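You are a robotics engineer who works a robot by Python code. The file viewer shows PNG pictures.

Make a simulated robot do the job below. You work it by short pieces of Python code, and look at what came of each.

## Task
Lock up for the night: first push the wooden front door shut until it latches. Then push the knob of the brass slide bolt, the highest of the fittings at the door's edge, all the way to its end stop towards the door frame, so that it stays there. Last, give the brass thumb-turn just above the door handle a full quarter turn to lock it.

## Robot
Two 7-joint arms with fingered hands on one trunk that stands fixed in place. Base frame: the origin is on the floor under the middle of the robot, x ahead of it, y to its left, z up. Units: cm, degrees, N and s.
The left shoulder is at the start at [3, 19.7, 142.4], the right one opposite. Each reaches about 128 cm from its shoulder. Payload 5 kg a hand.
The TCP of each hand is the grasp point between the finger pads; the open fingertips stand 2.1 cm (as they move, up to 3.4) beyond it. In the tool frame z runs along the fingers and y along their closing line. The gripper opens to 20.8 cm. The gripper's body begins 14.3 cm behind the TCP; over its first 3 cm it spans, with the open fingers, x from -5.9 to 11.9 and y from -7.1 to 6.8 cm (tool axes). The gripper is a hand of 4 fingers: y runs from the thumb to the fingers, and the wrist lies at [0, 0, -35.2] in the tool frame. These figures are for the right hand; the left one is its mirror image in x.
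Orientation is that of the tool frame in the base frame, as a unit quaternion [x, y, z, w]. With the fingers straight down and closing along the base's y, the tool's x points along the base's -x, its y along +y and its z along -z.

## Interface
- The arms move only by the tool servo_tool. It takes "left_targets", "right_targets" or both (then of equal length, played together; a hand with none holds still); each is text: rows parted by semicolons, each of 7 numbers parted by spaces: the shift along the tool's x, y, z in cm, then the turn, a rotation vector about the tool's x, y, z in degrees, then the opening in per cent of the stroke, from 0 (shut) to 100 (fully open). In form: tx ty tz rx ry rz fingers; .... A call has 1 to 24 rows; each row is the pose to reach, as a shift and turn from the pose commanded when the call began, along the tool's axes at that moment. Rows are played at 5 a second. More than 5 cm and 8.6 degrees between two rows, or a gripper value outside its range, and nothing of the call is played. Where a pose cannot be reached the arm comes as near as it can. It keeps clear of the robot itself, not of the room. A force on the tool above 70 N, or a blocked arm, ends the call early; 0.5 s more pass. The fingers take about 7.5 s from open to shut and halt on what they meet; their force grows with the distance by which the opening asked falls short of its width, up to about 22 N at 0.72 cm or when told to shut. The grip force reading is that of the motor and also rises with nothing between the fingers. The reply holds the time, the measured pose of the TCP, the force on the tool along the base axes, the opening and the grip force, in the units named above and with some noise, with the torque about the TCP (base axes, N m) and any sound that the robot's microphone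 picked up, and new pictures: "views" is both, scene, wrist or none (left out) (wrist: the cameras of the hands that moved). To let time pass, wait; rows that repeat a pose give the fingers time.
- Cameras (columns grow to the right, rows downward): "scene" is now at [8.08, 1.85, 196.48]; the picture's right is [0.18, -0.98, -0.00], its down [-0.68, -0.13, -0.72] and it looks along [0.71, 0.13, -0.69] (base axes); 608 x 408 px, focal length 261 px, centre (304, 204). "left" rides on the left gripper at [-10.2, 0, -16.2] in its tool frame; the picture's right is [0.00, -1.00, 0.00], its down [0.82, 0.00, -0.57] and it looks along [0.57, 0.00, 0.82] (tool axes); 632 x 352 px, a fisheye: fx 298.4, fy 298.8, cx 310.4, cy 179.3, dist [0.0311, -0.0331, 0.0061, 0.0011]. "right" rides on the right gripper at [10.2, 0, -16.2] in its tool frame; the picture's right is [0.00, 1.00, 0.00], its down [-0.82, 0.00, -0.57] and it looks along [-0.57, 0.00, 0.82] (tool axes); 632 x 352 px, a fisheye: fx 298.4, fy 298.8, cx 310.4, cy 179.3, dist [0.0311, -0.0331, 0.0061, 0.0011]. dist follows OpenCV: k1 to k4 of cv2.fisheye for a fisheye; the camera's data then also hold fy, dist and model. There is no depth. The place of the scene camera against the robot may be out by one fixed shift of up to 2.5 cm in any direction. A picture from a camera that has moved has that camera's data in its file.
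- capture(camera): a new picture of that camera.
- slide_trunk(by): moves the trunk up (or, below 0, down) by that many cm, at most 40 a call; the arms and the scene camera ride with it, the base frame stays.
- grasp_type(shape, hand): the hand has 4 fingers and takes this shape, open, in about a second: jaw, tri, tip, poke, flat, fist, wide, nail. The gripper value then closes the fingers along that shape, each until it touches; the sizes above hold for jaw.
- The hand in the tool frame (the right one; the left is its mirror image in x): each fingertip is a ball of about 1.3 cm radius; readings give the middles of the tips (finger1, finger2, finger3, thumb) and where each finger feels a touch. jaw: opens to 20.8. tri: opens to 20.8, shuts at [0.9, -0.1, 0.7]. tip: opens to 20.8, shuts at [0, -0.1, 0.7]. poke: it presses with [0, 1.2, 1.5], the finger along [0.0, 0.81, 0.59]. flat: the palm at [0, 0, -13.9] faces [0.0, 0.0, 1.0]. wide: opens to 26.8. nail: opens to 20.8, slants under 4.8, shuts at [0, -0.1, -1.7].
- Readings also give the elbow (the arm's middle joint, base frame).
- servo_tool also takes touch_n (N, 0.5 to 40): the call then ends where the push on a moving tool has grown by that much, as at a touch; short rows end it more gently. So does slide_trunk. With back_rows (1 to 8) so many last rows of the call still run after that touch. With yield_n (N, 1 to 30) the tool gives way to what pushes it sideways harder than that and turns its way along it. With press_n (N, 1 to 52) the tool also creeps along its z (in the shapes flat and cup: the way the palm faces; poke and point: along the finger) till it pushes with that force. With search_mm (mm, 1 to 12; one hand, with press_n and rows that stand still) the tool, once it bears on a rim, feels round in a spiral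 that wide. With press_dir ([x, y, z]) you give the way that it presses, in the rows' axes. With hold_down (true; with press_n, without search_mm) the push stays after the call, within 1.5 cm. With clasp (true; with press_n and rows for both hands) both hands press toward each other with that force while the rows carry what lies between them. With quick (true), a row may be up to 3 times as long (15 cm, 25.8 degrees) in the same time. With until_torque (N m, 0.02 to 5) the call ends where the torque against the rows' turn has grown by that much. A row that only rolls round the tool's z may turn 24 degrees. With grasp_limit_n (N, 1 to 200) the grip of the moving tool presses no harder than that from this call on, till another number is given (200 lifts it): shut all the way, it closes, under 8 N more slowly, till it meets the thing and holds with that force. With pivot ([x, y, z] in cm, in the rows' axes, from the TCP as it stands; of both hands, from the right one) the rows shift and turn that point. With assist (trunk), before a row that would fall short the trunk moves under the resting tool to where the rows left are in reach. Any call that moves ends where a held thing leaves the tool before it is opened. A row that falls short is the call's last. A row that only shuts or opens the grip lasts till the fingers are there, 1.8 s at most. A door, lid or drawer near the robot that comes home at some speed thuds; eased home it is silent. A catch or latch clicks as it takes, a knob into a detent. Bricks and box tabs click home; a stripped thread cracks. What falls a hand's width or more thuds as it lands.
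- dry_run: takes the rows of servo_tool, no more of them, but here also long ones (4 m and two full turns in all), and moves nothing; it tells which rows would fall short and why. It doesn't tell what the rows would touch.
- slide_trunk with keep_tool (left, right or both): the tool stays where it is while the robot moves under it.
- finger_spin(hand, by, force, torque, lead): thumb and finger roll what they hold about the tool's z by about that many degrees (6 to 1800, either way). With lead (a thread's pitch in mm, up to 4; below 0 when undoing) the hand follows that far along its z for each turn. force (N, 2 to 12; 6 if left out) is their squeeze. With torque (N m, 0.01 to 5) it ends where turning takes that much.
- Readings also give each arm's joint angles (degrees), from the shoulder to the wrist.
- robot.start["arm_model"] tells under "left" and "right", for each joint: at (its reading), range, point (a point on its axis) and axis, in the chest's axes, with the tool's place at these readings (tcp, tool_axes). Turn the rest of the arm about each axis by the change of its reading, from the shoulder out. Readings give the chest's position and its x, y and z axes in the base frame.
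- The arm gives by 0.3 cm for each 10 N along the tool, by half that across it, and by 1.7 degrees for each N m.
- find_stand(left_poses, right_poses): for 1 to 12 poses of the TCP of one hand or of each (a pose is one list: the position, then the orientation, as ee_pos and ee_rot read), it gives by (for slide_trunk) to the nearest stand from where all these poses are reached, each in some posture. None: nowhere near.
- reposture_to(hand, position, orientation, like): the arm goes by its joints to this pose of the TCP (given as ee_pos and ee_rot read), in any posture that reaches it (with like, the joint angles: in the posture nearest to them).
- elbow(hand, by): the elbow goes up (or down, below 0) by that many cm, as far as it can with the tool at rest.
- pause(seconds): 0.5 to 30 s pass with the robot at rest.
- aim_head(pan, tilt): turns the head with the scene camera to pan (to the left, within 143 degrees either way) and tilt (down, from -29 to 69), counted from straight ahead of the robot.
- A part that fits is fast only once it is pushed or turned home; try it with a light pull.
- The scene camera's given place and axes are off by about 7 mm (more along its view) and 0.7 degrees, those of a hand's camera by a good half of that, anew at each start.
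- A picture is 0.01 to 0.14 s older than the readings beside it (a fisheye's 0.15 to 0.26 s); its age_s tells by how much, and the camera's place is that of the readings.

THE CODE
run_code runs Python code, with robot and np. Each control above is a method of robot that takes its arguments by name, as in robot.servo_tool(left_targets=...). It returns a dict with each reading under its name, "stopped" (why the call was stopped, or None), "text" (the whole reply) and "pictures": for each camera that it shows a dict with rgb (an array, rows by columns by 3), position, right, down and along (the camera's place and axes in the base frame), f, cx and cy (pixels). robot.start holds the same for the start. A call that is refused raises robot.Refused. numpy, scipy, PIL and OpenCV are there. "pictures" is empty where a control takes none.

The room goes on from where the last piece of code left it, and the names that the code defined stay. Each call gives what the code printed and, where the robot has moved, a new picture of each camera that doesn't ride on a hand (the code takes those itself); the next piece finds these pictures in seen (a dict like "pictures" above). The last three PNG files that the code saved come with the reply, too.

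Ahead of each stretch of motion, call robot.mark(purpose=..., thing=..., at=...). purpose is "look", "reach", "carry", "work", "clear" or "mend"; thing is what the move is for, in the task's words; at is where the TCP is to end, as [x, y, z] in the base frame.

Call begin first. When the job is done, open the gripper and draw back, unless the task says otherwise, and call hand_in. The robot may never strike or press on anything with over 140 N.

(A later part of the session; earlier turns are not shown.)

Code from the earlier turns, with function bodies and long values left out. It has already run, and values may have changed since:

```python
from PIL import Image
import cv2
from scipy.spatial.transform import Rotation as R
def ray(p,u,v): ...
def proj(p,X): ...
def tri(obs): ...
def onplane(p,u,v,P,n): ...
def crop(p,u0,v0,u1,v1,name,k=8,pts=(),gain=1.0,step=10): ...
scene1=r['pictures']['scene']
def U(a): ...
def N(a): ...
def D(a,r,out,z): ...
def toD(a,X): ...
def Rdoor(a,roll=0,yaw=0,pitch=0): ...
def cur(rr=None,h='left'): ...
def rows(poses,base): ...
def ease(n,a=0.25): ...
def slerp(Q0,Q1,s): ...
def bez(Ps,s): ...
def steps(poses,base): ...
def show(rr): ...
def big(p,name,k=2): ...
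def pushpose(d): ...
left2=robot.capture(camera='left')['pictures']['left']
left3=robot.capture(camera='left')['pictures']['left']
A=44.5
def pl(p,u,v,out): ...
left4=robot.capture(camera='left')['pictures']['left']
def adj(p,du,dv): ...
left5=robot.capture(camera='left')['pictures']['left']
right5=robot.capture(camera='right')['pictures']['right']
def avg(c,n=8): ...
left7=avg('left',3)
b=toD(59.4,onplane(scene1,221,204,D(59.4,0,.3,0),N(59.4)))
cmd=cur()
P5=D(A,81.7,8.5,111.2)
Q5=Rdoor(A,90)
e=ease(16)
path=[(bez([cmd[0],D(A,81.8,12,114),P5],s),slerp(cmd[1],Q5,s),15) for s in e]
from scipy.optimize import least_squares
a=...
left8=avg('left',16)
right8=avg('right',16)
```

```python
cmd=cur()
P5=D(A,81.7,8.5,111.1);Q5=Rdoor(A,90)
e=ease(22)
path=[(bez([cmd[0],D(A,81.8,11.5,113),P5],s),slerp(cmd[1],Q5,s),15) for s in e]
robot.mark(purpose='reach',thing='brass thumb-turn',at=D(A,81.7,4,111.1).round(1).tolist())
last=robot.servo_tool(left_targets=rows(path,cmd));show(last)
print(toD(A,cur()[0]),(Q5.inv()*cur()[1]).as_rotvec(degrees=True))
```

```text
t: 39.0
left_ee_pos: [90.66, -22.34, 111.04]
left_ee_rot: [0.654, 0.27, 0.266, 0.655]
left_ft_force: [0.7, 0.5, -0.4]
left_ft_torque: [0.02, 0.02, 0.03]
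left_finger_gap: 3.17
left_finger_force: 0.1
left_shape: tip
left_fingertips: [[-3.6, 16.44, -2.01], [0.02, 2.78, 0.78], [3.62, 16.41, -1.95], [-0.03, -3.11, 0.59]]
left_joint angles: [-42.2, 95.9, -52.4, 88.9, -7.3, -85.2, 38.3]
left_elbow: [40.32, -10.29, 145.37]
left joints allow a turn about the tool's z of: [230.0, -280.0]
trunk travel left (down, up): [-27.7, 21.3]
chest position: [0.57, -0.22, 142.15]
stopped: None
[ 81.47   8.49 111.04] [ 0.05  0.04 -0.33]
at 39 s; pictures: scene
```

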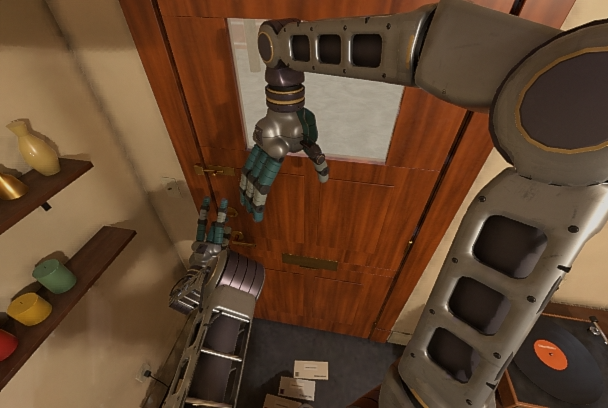

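```python
left9=avg('left',4);big(left9,'a.png')
right9=avg('right',4);crop(right9,300,170,420,290,'b.png',8,gain=1.5)
P,Q=cur()
crop(left9,255,85,365,195,'c.png',9,gain=1.3,pts=[D(A,81.7,1.2,111.1),D(A,79.7,3.3,111.1),D(A,83.7,3.3,111.1)])
```

```text
at 39 s; pictures: a.png, b.png, c.png
```

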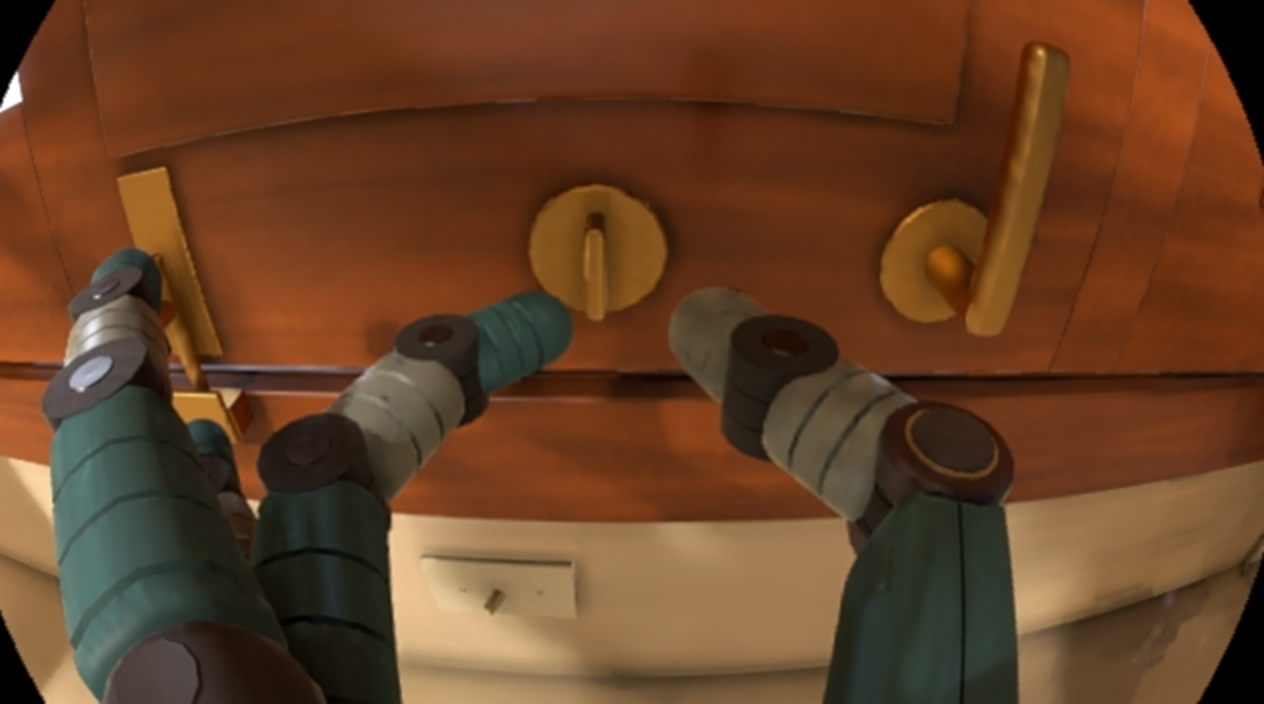

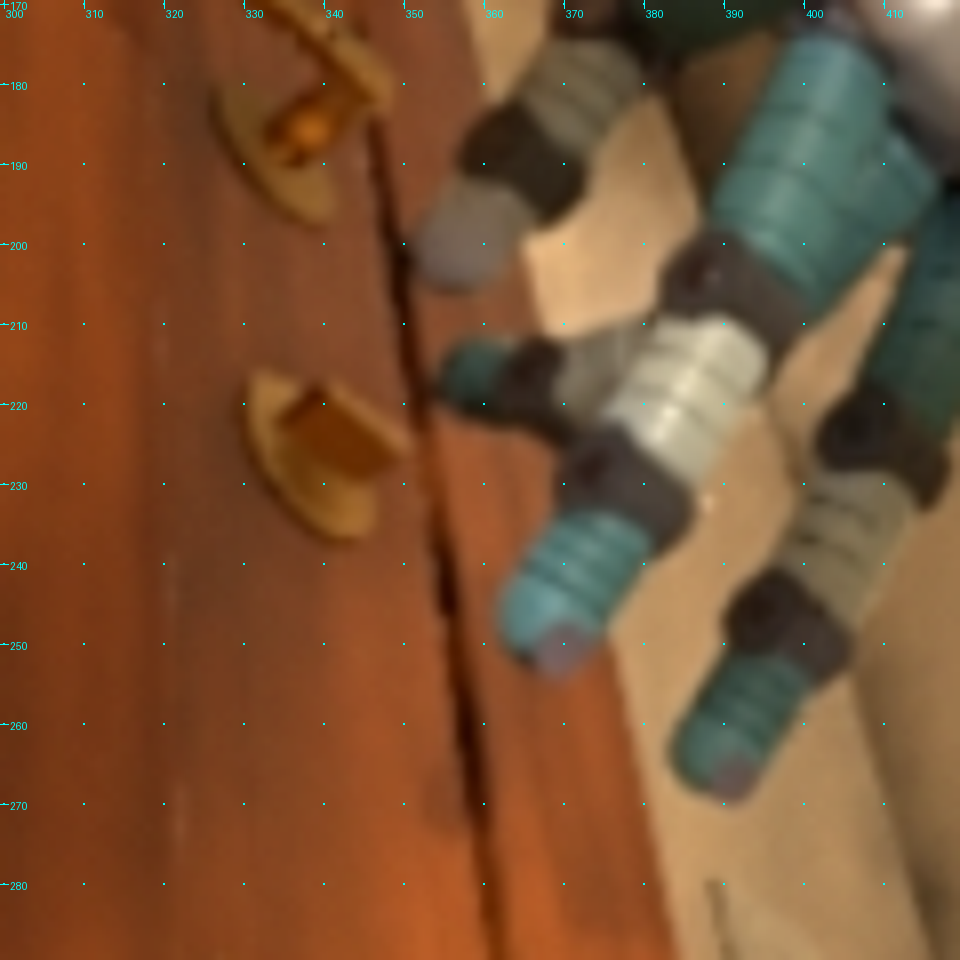

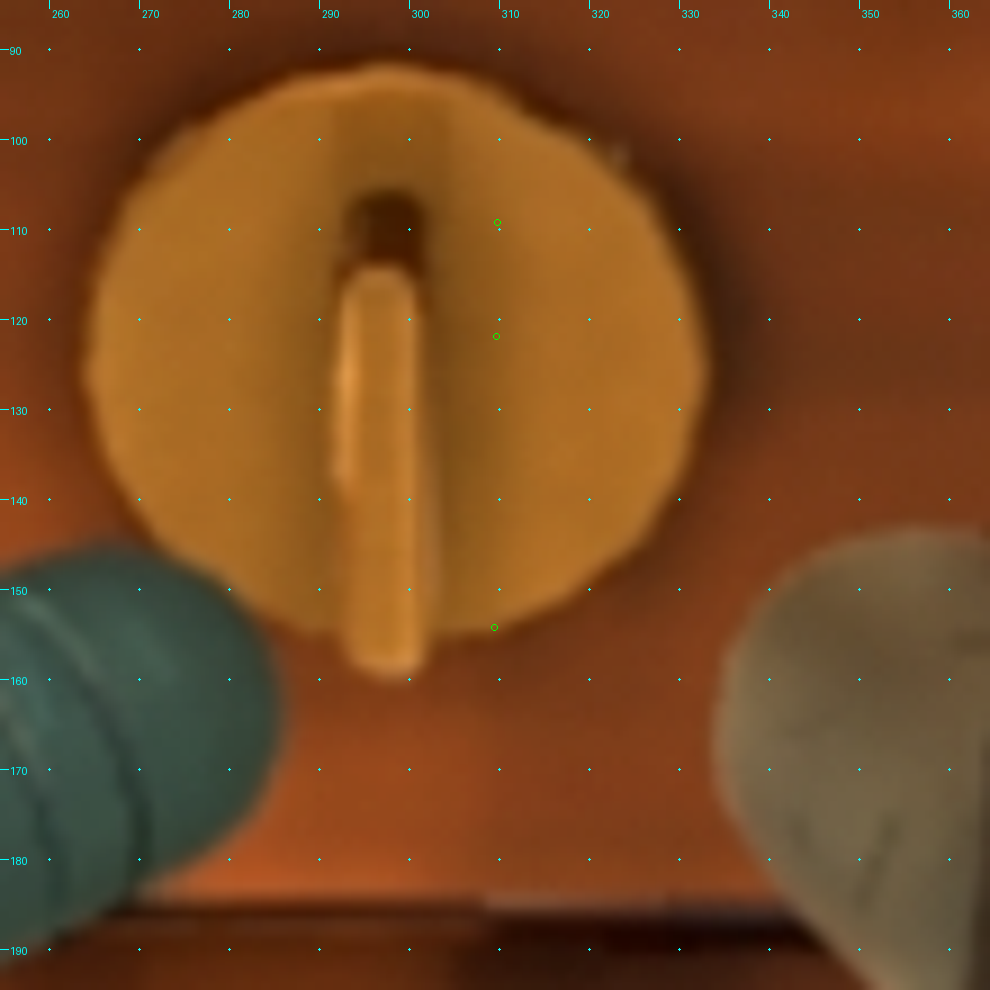

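```python
for n,o in {'turn_r':[(left9,296.5,114),(left7,324.5,325.5),(left8,331,275.5)],'turn_l':[(left9,297.5,160),(left7,292,326.7),(left8,299.5,276)],'rose':[(left9,298.3,124.5),(left8,314.7,261.3),(left7,307.7,310)]}.items():
    X,e=tri(o);print(n,toD(A,X),e)
for v in last['left_fingertips']: print(v,proj(left9,P+Q.apply(v)))
# bundle adjust with a camera mount error
obs={'turn_r':[(left9,296.5,114),(left7,324.5,325.5),(left8,331,275.5),(left4,284.5,290)],'turn_l':[(left9,297.5,160),(left7,292,326.7),(left8,299.5,276),(left4,256.5,289)],'rose':[(left9,298.3,124.5),(left8,314.7,261.3),(left7,307.7,310)],
'keeper_tr':[(left4,171.3,109.3),(left5,152.5,134),(left8,229.7,67.5),(left9,86,196)],'keeper_br':[(left3,129,36.5),(left8,233.5,113),(left9,109,195.5)],
'plate_br':[(left3,347,14.5),(left8,378,104),(left9,82,83.5)],'plate_bl':[(left3,164.3,26.7),(left8,254.5,104),(left9,110.5,177)],
'plate_tr':[(left4,312.5,96.5),(left8,381.5,61.5),(left9,58.5,88.5),(left5,327,119)],'plate_tl':[(left4,194.3,100.3),(left8,251.5,61.5)],'keeper_tl':[(left4,137.7,111.8),(left5,113.5,136.5),(left8,188,71)]}
def corr(p,x):
    M=np.c_[p['right'],p['down'],p['along']];M2=M@R.from_rotvec(np.radians(x[3:6])).as_matrix()
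    q=dict(p);q['position']=p['position']+M@x[:3];q['right'],q['down'],q['along']=M2.T;return q
names=list(obs)
def res(x):
    r=list(x[:3]/0.4)+list(x[3:6]/0.4)
    for i,n in enumerate(names):
        for p,u,v in obs[n]: r+=list((proj(corr(p,x),x[6+3*i:9+3*i])-[u,v])/1.0)
    return np.array(r)
x0=np.r_[np.zeros(6),np.concatenate([tri(obs[n])[0] for n in names])]
sol=least_squares(res,x0,loss='soft_l1');cal=sol.x[:6];print(cal,np.sqrt(np.mean(res(sol.x)**2)))
for i,n in enumerate(names): print(n,toD(A,sol.x[6+3*i:9+3*i]))
for v in last['left_fingertips']: print(v,proj(corr(left9,cal),P+Q.apply(v)))
```

```text
turn_r [ 79.81   3.98 112.07] [0.03, 0.15, 0.15]
turn_l [ 83.73   4.03 112.06] [0.08, 0.15, 0.14]
rose [ 81.76   1.65 112.04] [0.03, 0.13, 0.12]
[-3.6, 16.44, -2.01] [ 66.56 137.65]
[0.02, 2.78, 0.78] [268.85 158.78]
[3.62, 16.41, -1.95] [102.04 218.45]
[-0.03, -3.11, 0.59] [357.08 160.01]
[ 0.01 -0.19 -0.12  0.13 -0.18 -0.71] 0.6661856452684262
turn_r [ 79.71   3.68 112.23]
turn_l [ 83.63   3.79 112.17]
rose [ 81.65   1.42 112.18]
keeper_tr [ 88.88   3.04 136.93]
keeper_br [ 88.89   3.23 133.09]
plate_br [ 76.5    1.52 133.37]
plate_bl [ 87.33   1.62 133.21]
plate_tr [ 76.49   1.42 137.18]
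plate_tl [ 87.63   0.36 136.77]
keeper_tl [ 92.49   3.04 136.89]
[-3.6, 16.44, -2.01] [ 68.9  138.15]
[0.02, 2.78, 0.78] [270.13 161.82]
[3.62, 16.41, -1.95] [103.41 218.59]
[-0.03, -3.11, 0.59] [357.84 164.14]
at 39 s; pictures: none, as the robot has not moved
```

```python
cmd=cur()
P6=D(A,81.7,3.6,112.25);Q6=Rdoor(A,90)
path=[(bez([cmd[0],D(A,81.7,7.5,112.25),D(A,81.7,6,112.25),P6],s),Q6,11) for s in ease(12,0.3)]
robot.mark(purpose='reach',thing='brass thumb-turn',at=P6.round(1).tolist())
last=robot.servo_tool(left_targets=rows(path,cmd),touch_n=3.5);show(last)
print(toD(A,cur()[0]),(Q6.inv()*cur()[1]).as_rotvec(degrees=True),cur()[1].inv().apply(last['left_ft_force']))
left10=avg('left',3);crop(left10,220,95,400,230,'a.png',6,gain=1.3)
```

```text
t: 42.0
left_ee_pos: [94.36, -25.57, 112.35]
left_ee_rot: [0.654, 0.266, 0.267, 0.656]
left_ft_force: [-0.1, 2.2, 0.1]
left_ft_torque: [0.02, -0.04, 0.0]
left_finger_gap: 2.2
left_finger_force: 0.0
left_shape: tip
left_fingertips: [[-3.64, 15.99, -1.52], [0.0, 2.35, 0.88], [3.73, 16.4, -1.91], [-0.03, -2.58, 0.61]]
left_touch: [-, -, -, [0.86, -2.99, 2.41]]
left_joint angles: [-41.6, 96.1, -52.8, 81.5, -7.7, -78.8, 39.3]
left_elbow: [40.51, -9.99, 144.94]
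left joints allow a turn about the tool's z of: [230.0, -280.0]
trunk travel left (down, up): [-27.7, 21.3]
chest position: [0.55, -0.33, 142.2]
stopped: None
[ 81.85   3.59 112.35] [-0.18 -0.22  0.01] [ 1.46  0.1  -1.64]
at 42 s; pictures: scene, a.png
```

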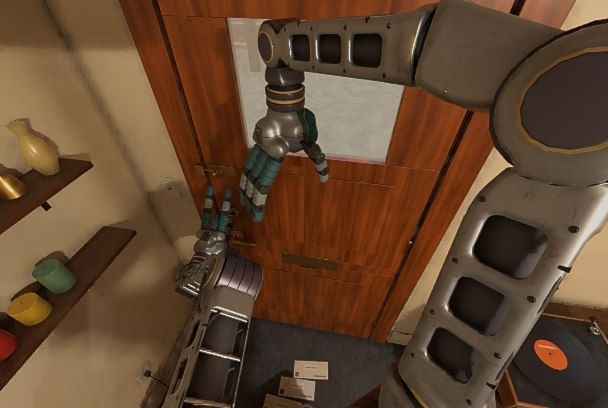

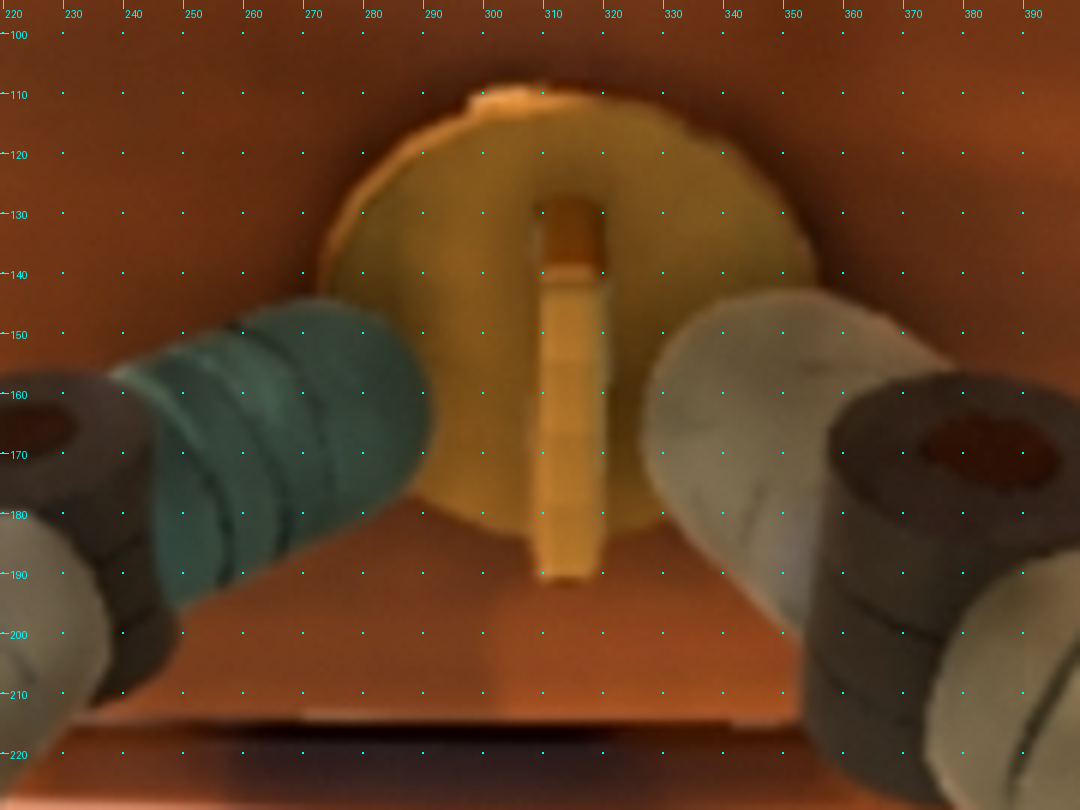

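```python
robot.mark(purpose='reach',thing='brass thumb-turn',at=D(A,81.8,3.75,112.03).round(1).tolist())
last=robot.servo_tool(left_targets='-0.05 -0.3 -0.17 0 0 0 8; -0.05 -0.3 -0.17 0 0 0 0');show(last)
print(toD(A,cur()[0]),(Q6.inv()*cur()[1]).as_rotvec(degrees=True),cur()[1].inv().apply(last['left_ft_force']),cur()[1].inv().apply(last['left_ft_torque']))
left11=avg('left',3);crop(left11,220,95,400,230,'a.png',6,gain=1.3)
```

```text
t: 43.5
left_ee_pos: [94.22, -25.57, 112.02]
left_ee_rot: [0.654, 0.266, 0.267, 0.656]
left_ft_force: [0.1, -1.1, 1.2]
left_ft_torque: [-0.02, -0.01, -0.02]
left_finger_gap: 1.06
left_finger_force: 21.6
left_shape: tip
left_fingertips: [[-3.67, 14.15, -0.3], [0.05, 1.29, 0.61], [3.72, 14.23, -0.38], [-0.1, -1.68, 0.45]]
left_touch: [-, [0.02, 0.31, 0.61], -, [-0.07, -0.53, 0.41]]
left_joint angles: [-41.4, 96.3, -52.7, 81.4, -7.6, -79.0, 39.1]
left_elbow: [40.71, -9.82, 144.42]
left joints allow a turn about the tool's z of: [230.0, -280.0]
trunk travel left (down, up): [-27.7, 21.3]
chest position: [0.54, -0.34, 142.2]
stopped: None
[ 81.75   3.69 112.02] [-0.18 -0.22  0.01] [-0.7   1.2   0.86] [-0.02 -0.02 -0.01]
at 43 s; pictures: scene, a.png
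```

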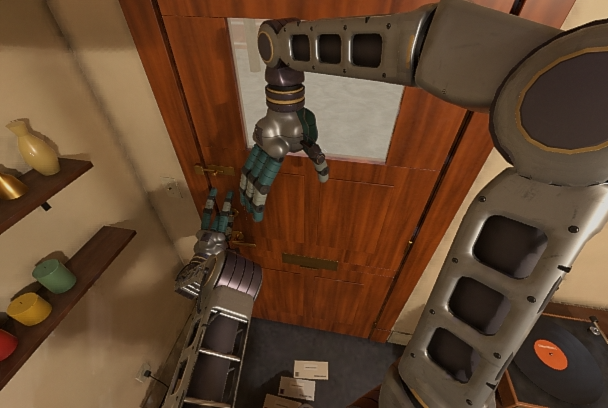

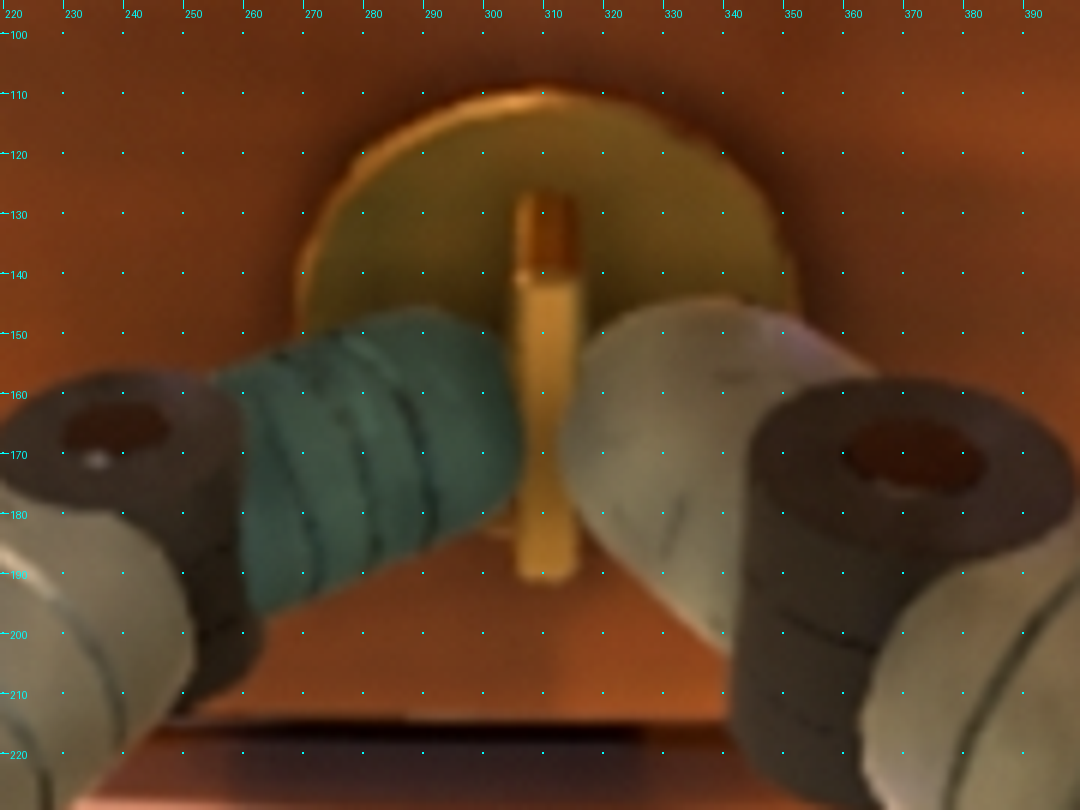

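```python
def st():
    P,Q=cur();print(toD(A,P),(Q6.inv()*Q).as_rotvec(degrees=True),'F',Q.inv().apply(last['left_ft_force']),'T',Q.inv().apply(last['left_ft_torque']))
robot.mark(purpose='work',thing='brass thumb-turn',at=D(A,81.75,3.7,112.0).round(1).tolist())
last=robot.servo_tool(left_targets='; '.join(f'0 0 {0.03*min(i,5):.2f} 0 0 {-3*i} 0' for i in range(1,9)),until_torque=0.3,pivot=[0,-0.1,0.5]);show(last);st()
left12=avg('left',3);crop(left12,220,95,400,230,'a.png',6,gain=1.3)
```

```text
t: 45.6
left_ee_pos: [94.21, -25.6, 112.01]
left_ee_rot: [0.603, 0.365, 0.163, 0.69]
left_ft_force: [-1.5, 1.5, 0.3]
left_ft_torque: [0.16, -0.25, -0.05]
left_finger_gap: 1.05
left_finger_force: 22.3
left_shape: tip
left_fingertips: [[-3.62, 12.46, 0.64], [-0.04, 1.35, 0.71], [3.73, 12.41, 0.56], [-0.1, -1.68, 0.45]]
left_touch: [-, [0.29, 0.5, 0.54], -, [-0.38, -0.6, 0.34]]
left_joint angles: [-38.8, 93.2, -47.6, 81.4, -11.2, -78.3, 52.2]
left_elbow: [42.12, -8.0, 146.57]
left joints allow a turn about the tool's z of: [250.0, -260.0]
trunk travel left (down, up): [-27.6, 21.4]
chest position: [0.53, -0.34, 142.25]
stopped in row 7 (left hand): the torque grew by the amount asked; the commanded pose is now the measured one
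stopped: stopped in row 7 (left hand): the torque grew by the amount asked; the commanded pose is now the measured one
[ 81.72   3.68 112.01] [ -0.33  -0.07 -17.9 ] F [-0.11  0.29 -2.12] T [-0.04 -0.07  0.29]
at 46 s; pictures: scene, a.png
```

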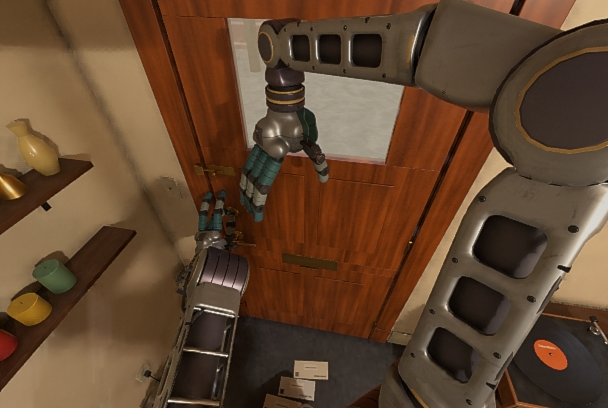

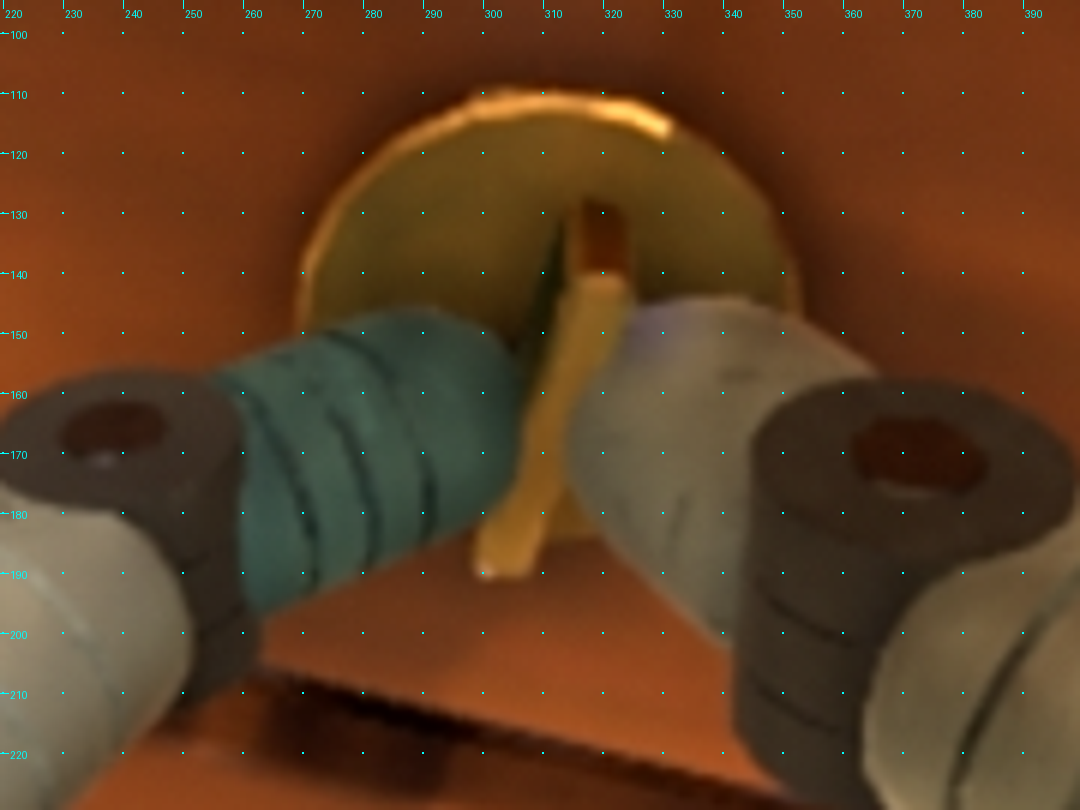

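```python
def ang(p,a,b,out=3.6):
    p=corr(p,cal);x=pl(p,*a,out);y=pl(p,*b,out);d=y-x
    return round(np.degrees(np.arctan2(d[2],d[0])),1),((x+y)/2),np.linalg.norm(d).round(2)
print(ang(left11,(311,142),(310.5,191)),ang(left12,(319.5,140.8),(303,190.5)))
def rect(p,name,out=3.6,c=(81.7,112.0),h=5,k=80):
    p=corr(p,cal);n=int(2*h*k);g=np.linspace(h,-h,41)
    uv=np.array([[proj(p,D(A,c[0]+a,out,c[1]+b)) for a in g] for b in g],np.float32)
    from scipy.ndimage import zoom
    mu=zoom(uv[...,0],n/41,order=1);mv=zoom(uv[...,1],n/41,order=1)
    im=cv2.remap(p['rgb'],mu,mv,cv2.INTER_CUBIC);im=np.clip(im*1.4,0,255).astype(np.uint8)
    im[n//2,::6]=(0,255,255);im[::6,n//2]=(0,255,255)
    if name: Image.fromarray(im).save(name)
    return im
Image.fromarray(np.hstack([rect(left11,None,h=4),rect(left12,None,h=4)])).save('a.png');big(left12,'b.png')
```

```text
(np.float64(-0.2), array([ 81.78,   3.6 , 111.99]), np.float64(3.73)) (np.float64(-2.9), array([ 81.78,   3.6 , 112.21]), np.float64(3.95))
at 46 s; pictures: a.png, b.png
```

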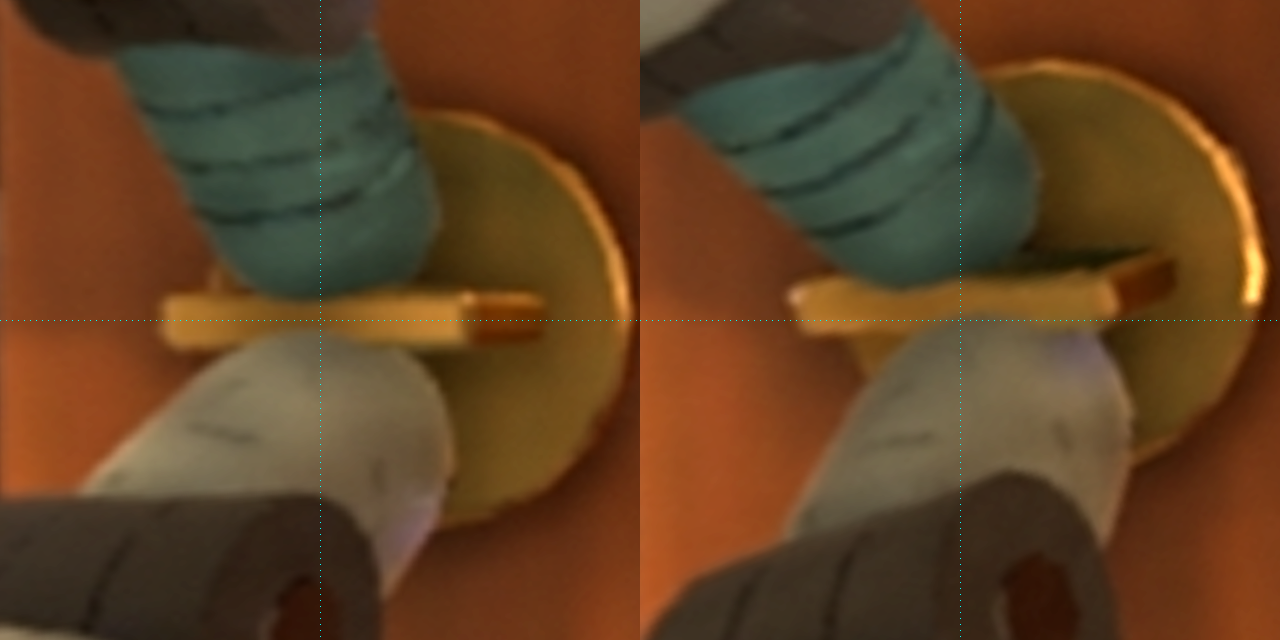

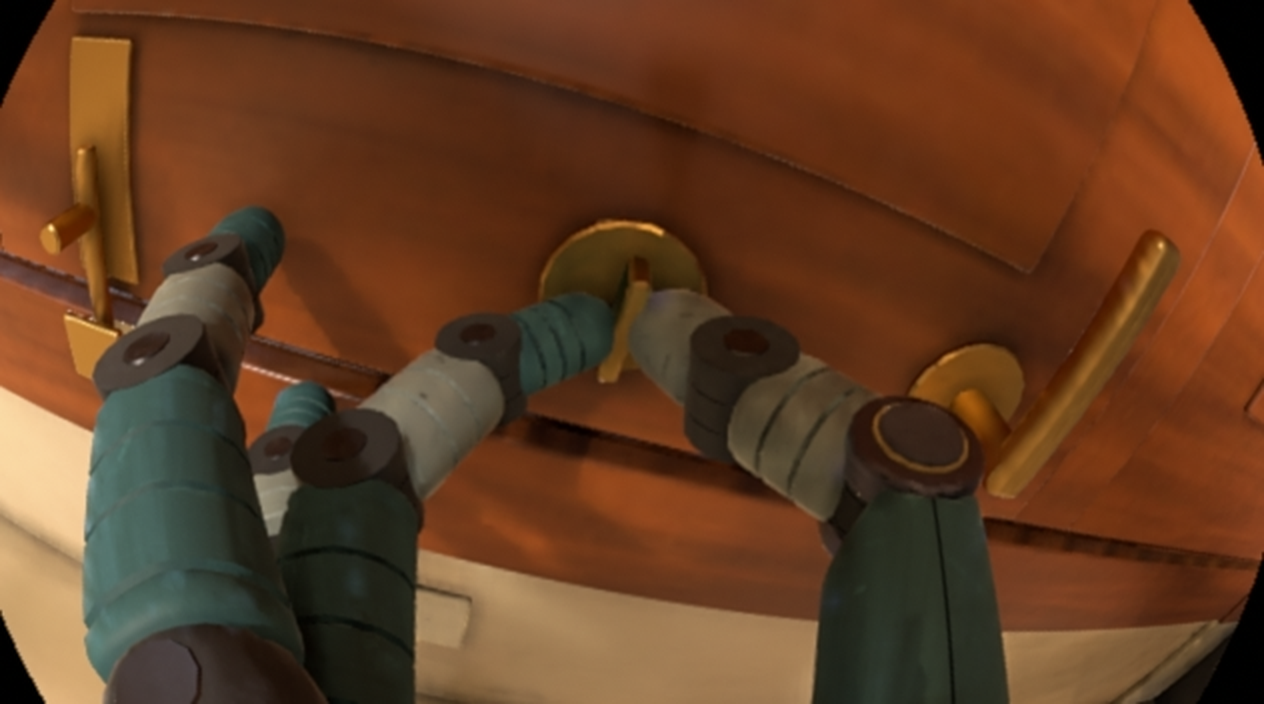

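```python
robot.mark(purpose='work',thing='brass thumb-turn',at=D(A,81.75,3.7,112.0).round(1).tolist())
angs=np.cumsum([2,2.5,3,3]+[4]*20)
last=robot.servo_tool(left_targets='; '.join(f'0 0 0 0 0 {-a} 0' for a in angs),until_torque=0.15,pivot=[0,-0.05,0.5]);show(last);st()
left13=avg('left',3);rect(left13,'a.png',h=4);big(left13,'b.png')
```

```text
t: 46.9
left_ee_pos: [94.18, -25.57, 112.03]
left_ee_rot: [0.58, 0.398, 0.126, 0.7]
left_ft_force: [0.9, 1.4, 1.3]
left_ft_torque: [0.2, -0.25, -0.03]
left_finger_gap: 1.02
left_finger_force: 22.0
left_shape: tip
left_fingertips: [[-3.62, 12.46, 0.64], [-0.04, 1.35, 0.71], [3.73, 12.41, 0.56], [-0.02, -1.83, 0.44]]
left_touch: [-, [0.4, 0.51, 0.75], -, [-0.45, -0.66, 0.57]]
left_joint angles: [-37.5, 91.9, -45.1, 81.5, -12.7, -78.0, 56.5]
left_elbow: [42.91, -6.81, 147.2]
left joints allow a turn about the tool's z of: [260.0, -250.0]
trunk travel left (down, up): [-27.6, 21.4]
chest position: [0.56, -0.33, 142.25]
stopped in row 5 (left hand): the torque grew by the amount asked; the commanded pose is now the measured one
stopped: stopped in row 5 (left hand): the torque grew by the amount asked; the commanded pose is now the measured one
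[ 81.72   3.72 112.03] [ -0.66   0.03 -24.25] F [ 0.95  1.86 -0.35] T [-0.02 -0.04  0.32]
at 47 s; pictures: scene, a.png, b.png
```

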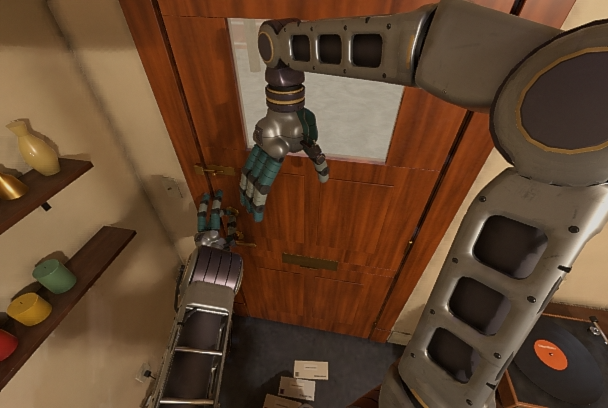

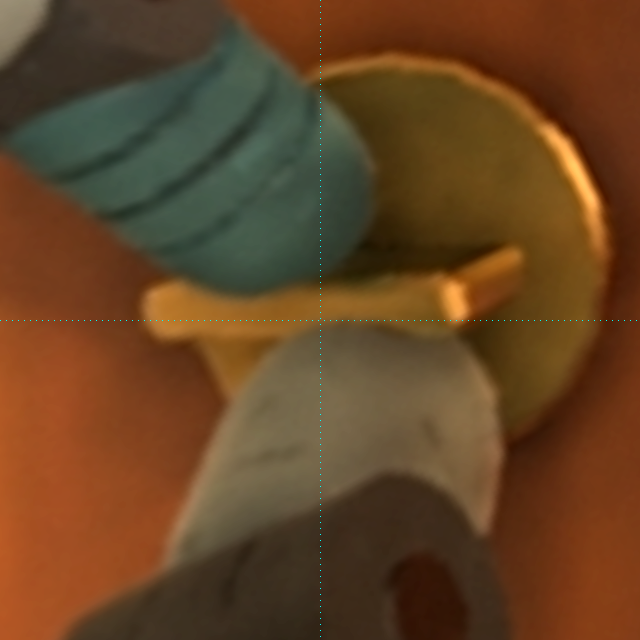

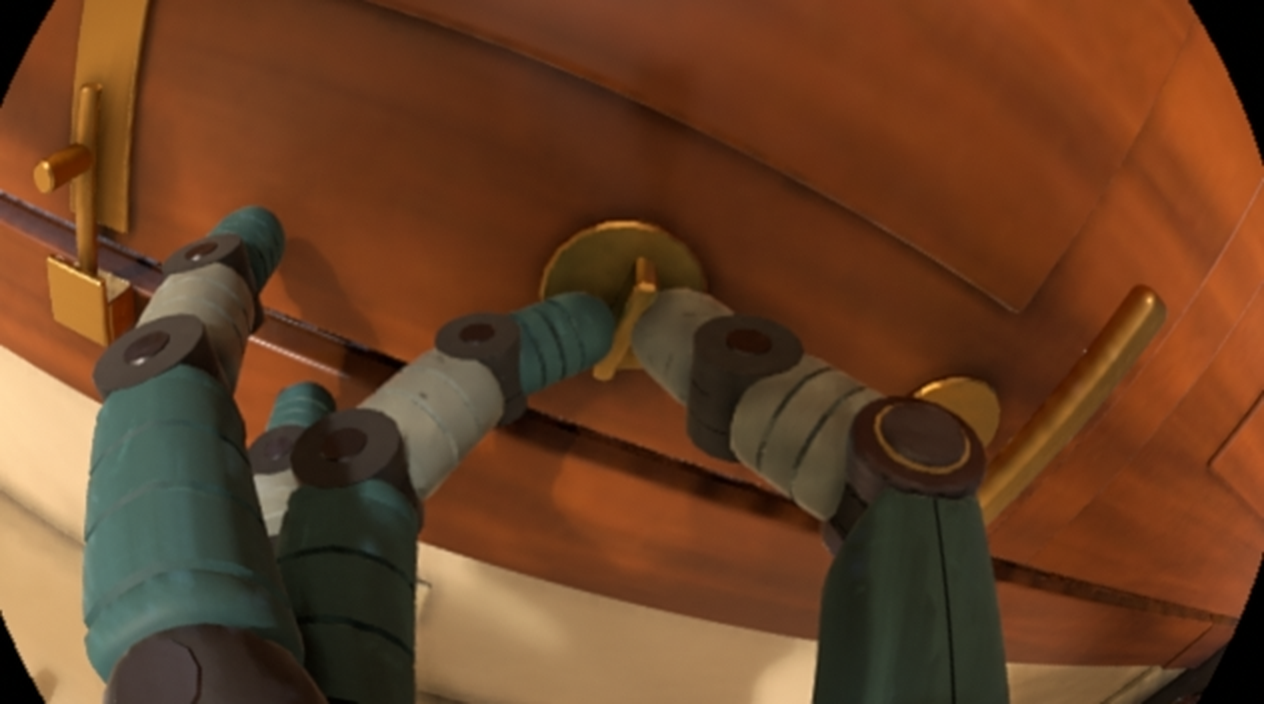

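```python
robot.mark(purpose='work',thing='brass thumb-turn',at=D(A,81.75,3.7,112.0).round(1).tolist())
angs=np.cumsum([5,7,7,7,6,6,6,6]+[7]*8+[6,5,4,4,3,3,3,3]);print(angs[-1]-24)
txt='; '.join(f'0 0 0.05 0 0 {a} 0' for a in angs)
print(robot.dry_run(left_targets=txt)['text'])
last=robot.servo_tool(left_targets=txt,until_torque=0.72,pivot=[0,-0.05,0.5]);show(last);st()
left14=avg('left',3);rect(left14,'a.png',h=4);big(left14,'b.png')
```

```text
113
every row is in reach
left fingertips at the last pose, as now bent (base frame): [[87.5, -33.3, 104.0], [93.8, -27.0, 111.6], [85.5, -35.1, 110.9], [95.7, -24.7, 112.8]]
t: 52.1
left_ee_pos: [94.23, -25.58, 112.08]
left_ee_rot: [0.587, -0.386, 0.697, 0.147]
left_ft_force: [-2.3, -0.2, -0.4]
left_ft_torque: [-0.26, 0.26, -0.08]
left_finger_gap: 0.86
left_finger_force: 22.0
left_shape: tip
left_fingertips: [[-3.62, 12.46, 0.64], [-0.04, 1.35, 0.71], [3.73, 12.41, 0.56], [0.01, -1.76, 0.47]]
left_touch: [-, [-0.31, 0.56, 0.75], -, [0.37, -0.58, 0.49]]
left_joint angles: [-46.0, 103.3, -61.8, 81.5, 1.1, -79.7, -63.7]
left_elbow: [37.89, -13.27, 140.58]
left joints allow a turn about the tool's z of: [120.0, -360.0]
trunk travel left (down, up): [-27.6, 21.4]
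chest position: [0.56, -0.35, 142.06]
stopped: None
[ 81.75   3.68 112.08] [ -0.27   0.95 111.42] F [ 0.29  1.79 -1.48] T [-0.07  0.03 -0.37]
at 52 s; pictures: scene, a.png, b.png
```

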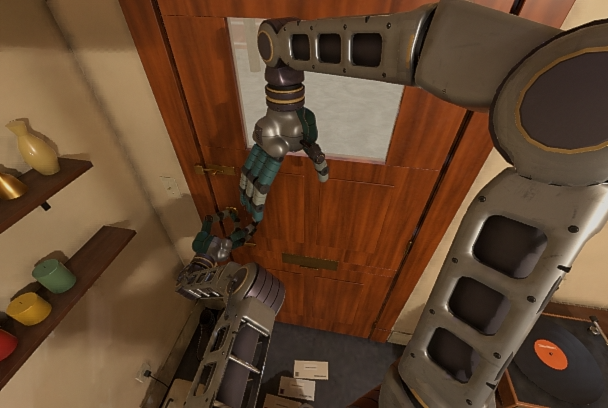

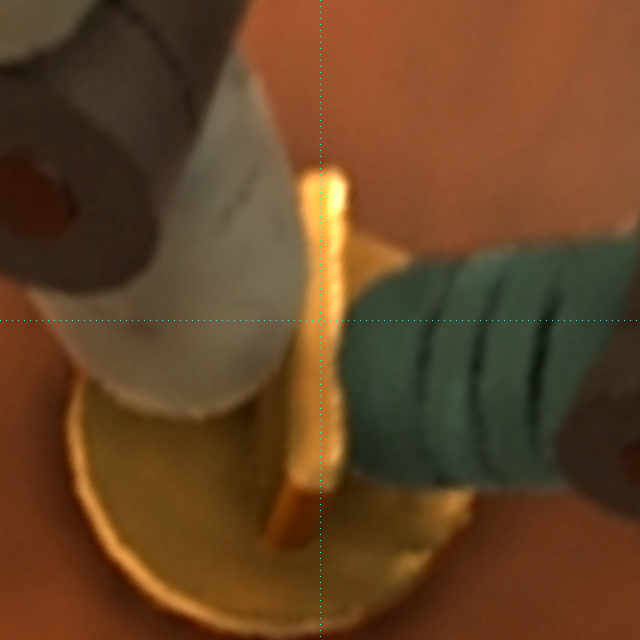

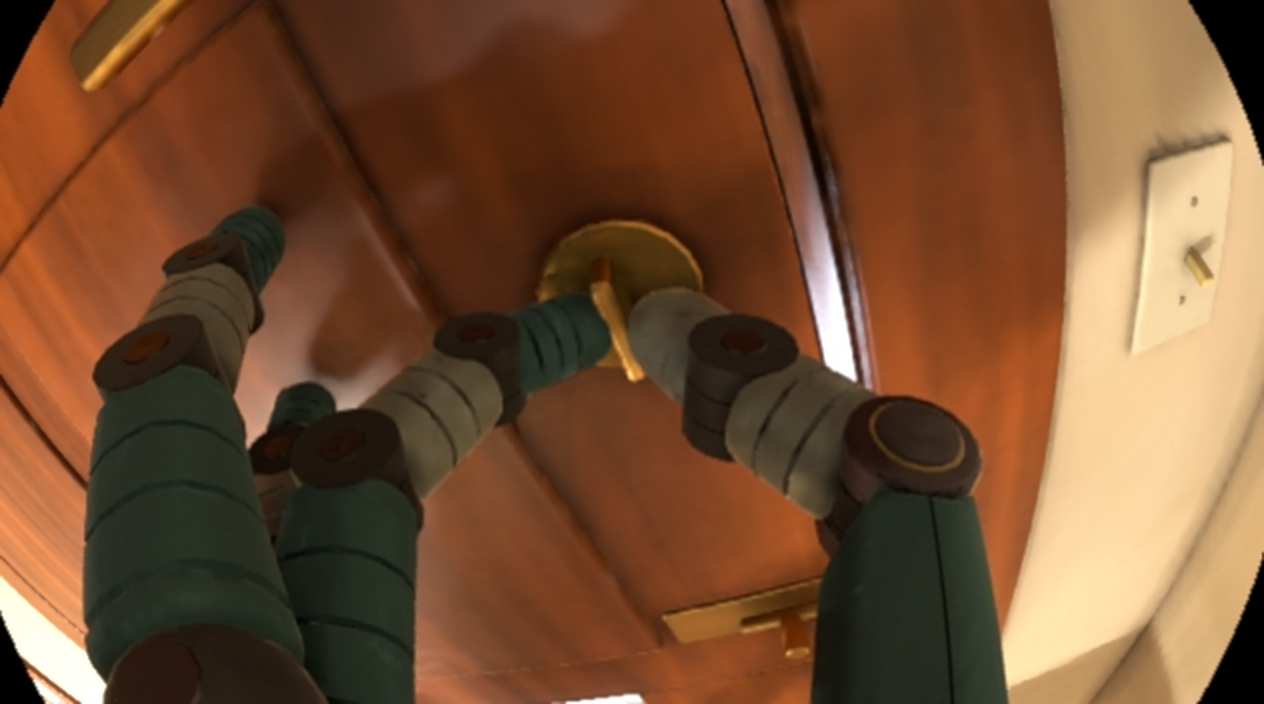

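```python
cmd=cur()
P7=D(A,82,19,115)
robot.mark(purpose='clear',thing='brass thumb-turn',at=P7.round(1).tolist())
e=ease(12,0.3)
path=[(cmd[0],cmd[1],14)]+[(bez([cmd[0],D(A,81.75,12,112.1),P7],s),cmd[1],min(100,14+12*(i+1))) for i,s in enumerate(e)]
print(robot.dry_run(left_targets=rows(path,cmd))['text'])
last=robot.servo_tool(left_targets=rows(path,cmd));show(last);st()
left15=avg('left',3);big(left15,'a.png')
right15=avg('right',8);crop(right15,310,160,430,345,'b.png',6,gain=1.6)
crop(right15,320,285,392,338,'c.png',16,gain=2.0)
```

```text
every row is in reach
left fingertips at the last pose, as now bent (base frame): [[76.9, -22.2, 106.9], [83.2, -16.0, 114.5], [74.9, -24.1, 113.8], [85.1, -13.8, 115.6]]
t: 56.0
left_ee_pos: [83.81, -14.56, 115.16]
left_ee_rot: [0.586, -0.39, 0.696, 0.144]
left_ft_force: [0.7, -0.1, -0.5]
left_ft_torque: [-0.03, 0.04, -0.01]
left_finger_gap: 18.6
left_finger_force: 0.1
left_shape: tip
left_fingertips: [[-3.63, 16.39, -2.01], [-0.05, 11.13, 0.82], [3.7, 16.09, -1.64], [0.08, -10.98, 0.64]]
left_joint angles: [-49.3, 100.2, -62.7, 105.5, -0.4, -99.2, -62.6]
left_elbow: [36.28, -14.86, 143.86]
left joints allow a turn about the tool's z of: [130.0, -360.0]
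trunk travel left (down, up): [-27.6, 21.4]
chest position: [0.51, -0.27, 142.2]
stopped: None
[ 82.04  18.84 115.16] [ -0.2    0.65 111.96] F [-0.63 -0.21  0.56] T [-0.01 -0.   -0.05]
at 56 s; pictures: scene, a.png, b.png, c.png
```

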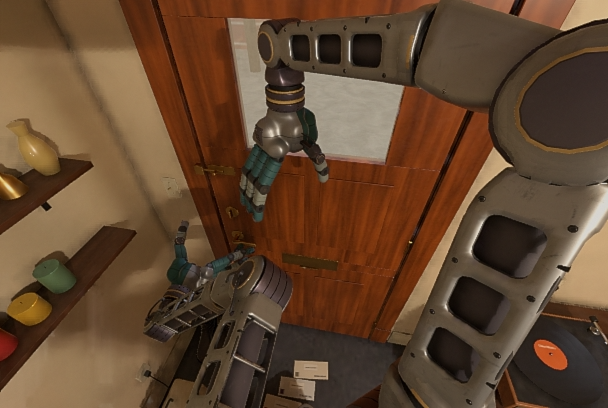

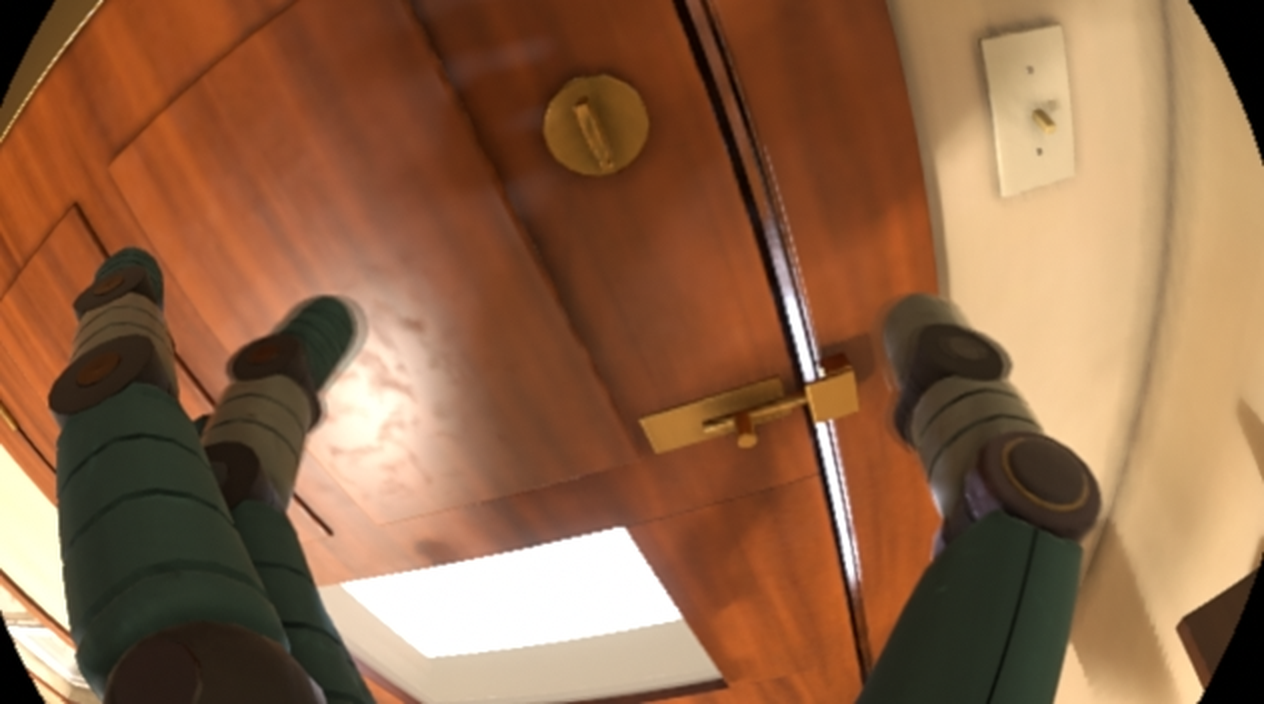

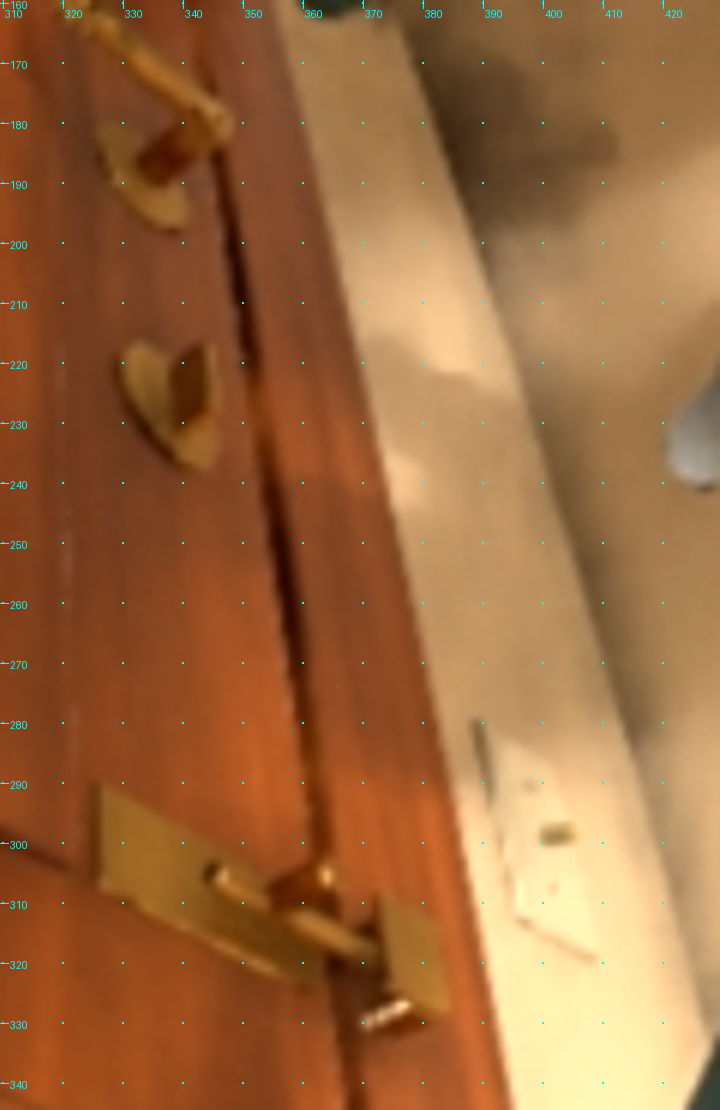

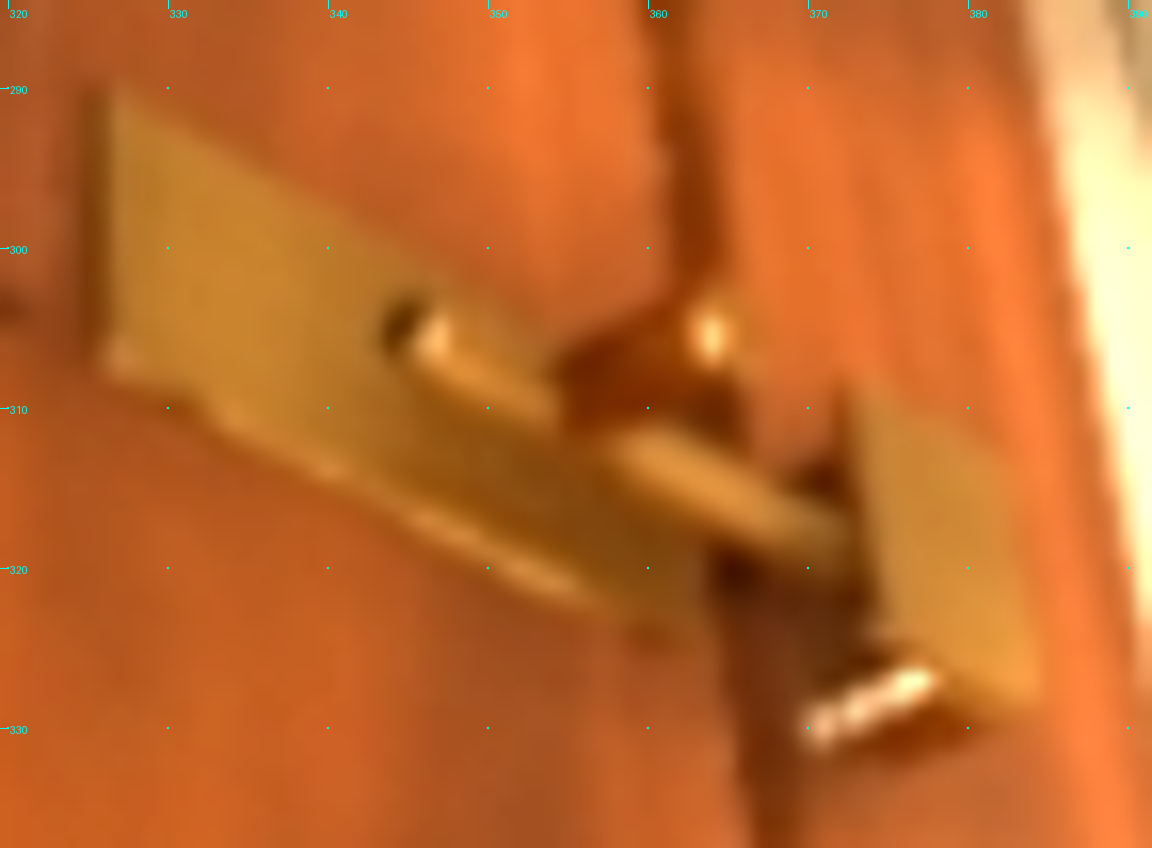

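```python
left16=avg('left',8)
Image.fromarray(np.hstack([rect(left9,None,h=4),rect(left16,None,h=4)])).save('a.png')
rect(left16,'b.png',out=1.3,c=(83,123),h=17,k=26)
big(robot.capture(camera='scene')['pictures']['scene'],'c.png')
```

```text
at 56 s; pictures: a.png, b.png, c.png
```

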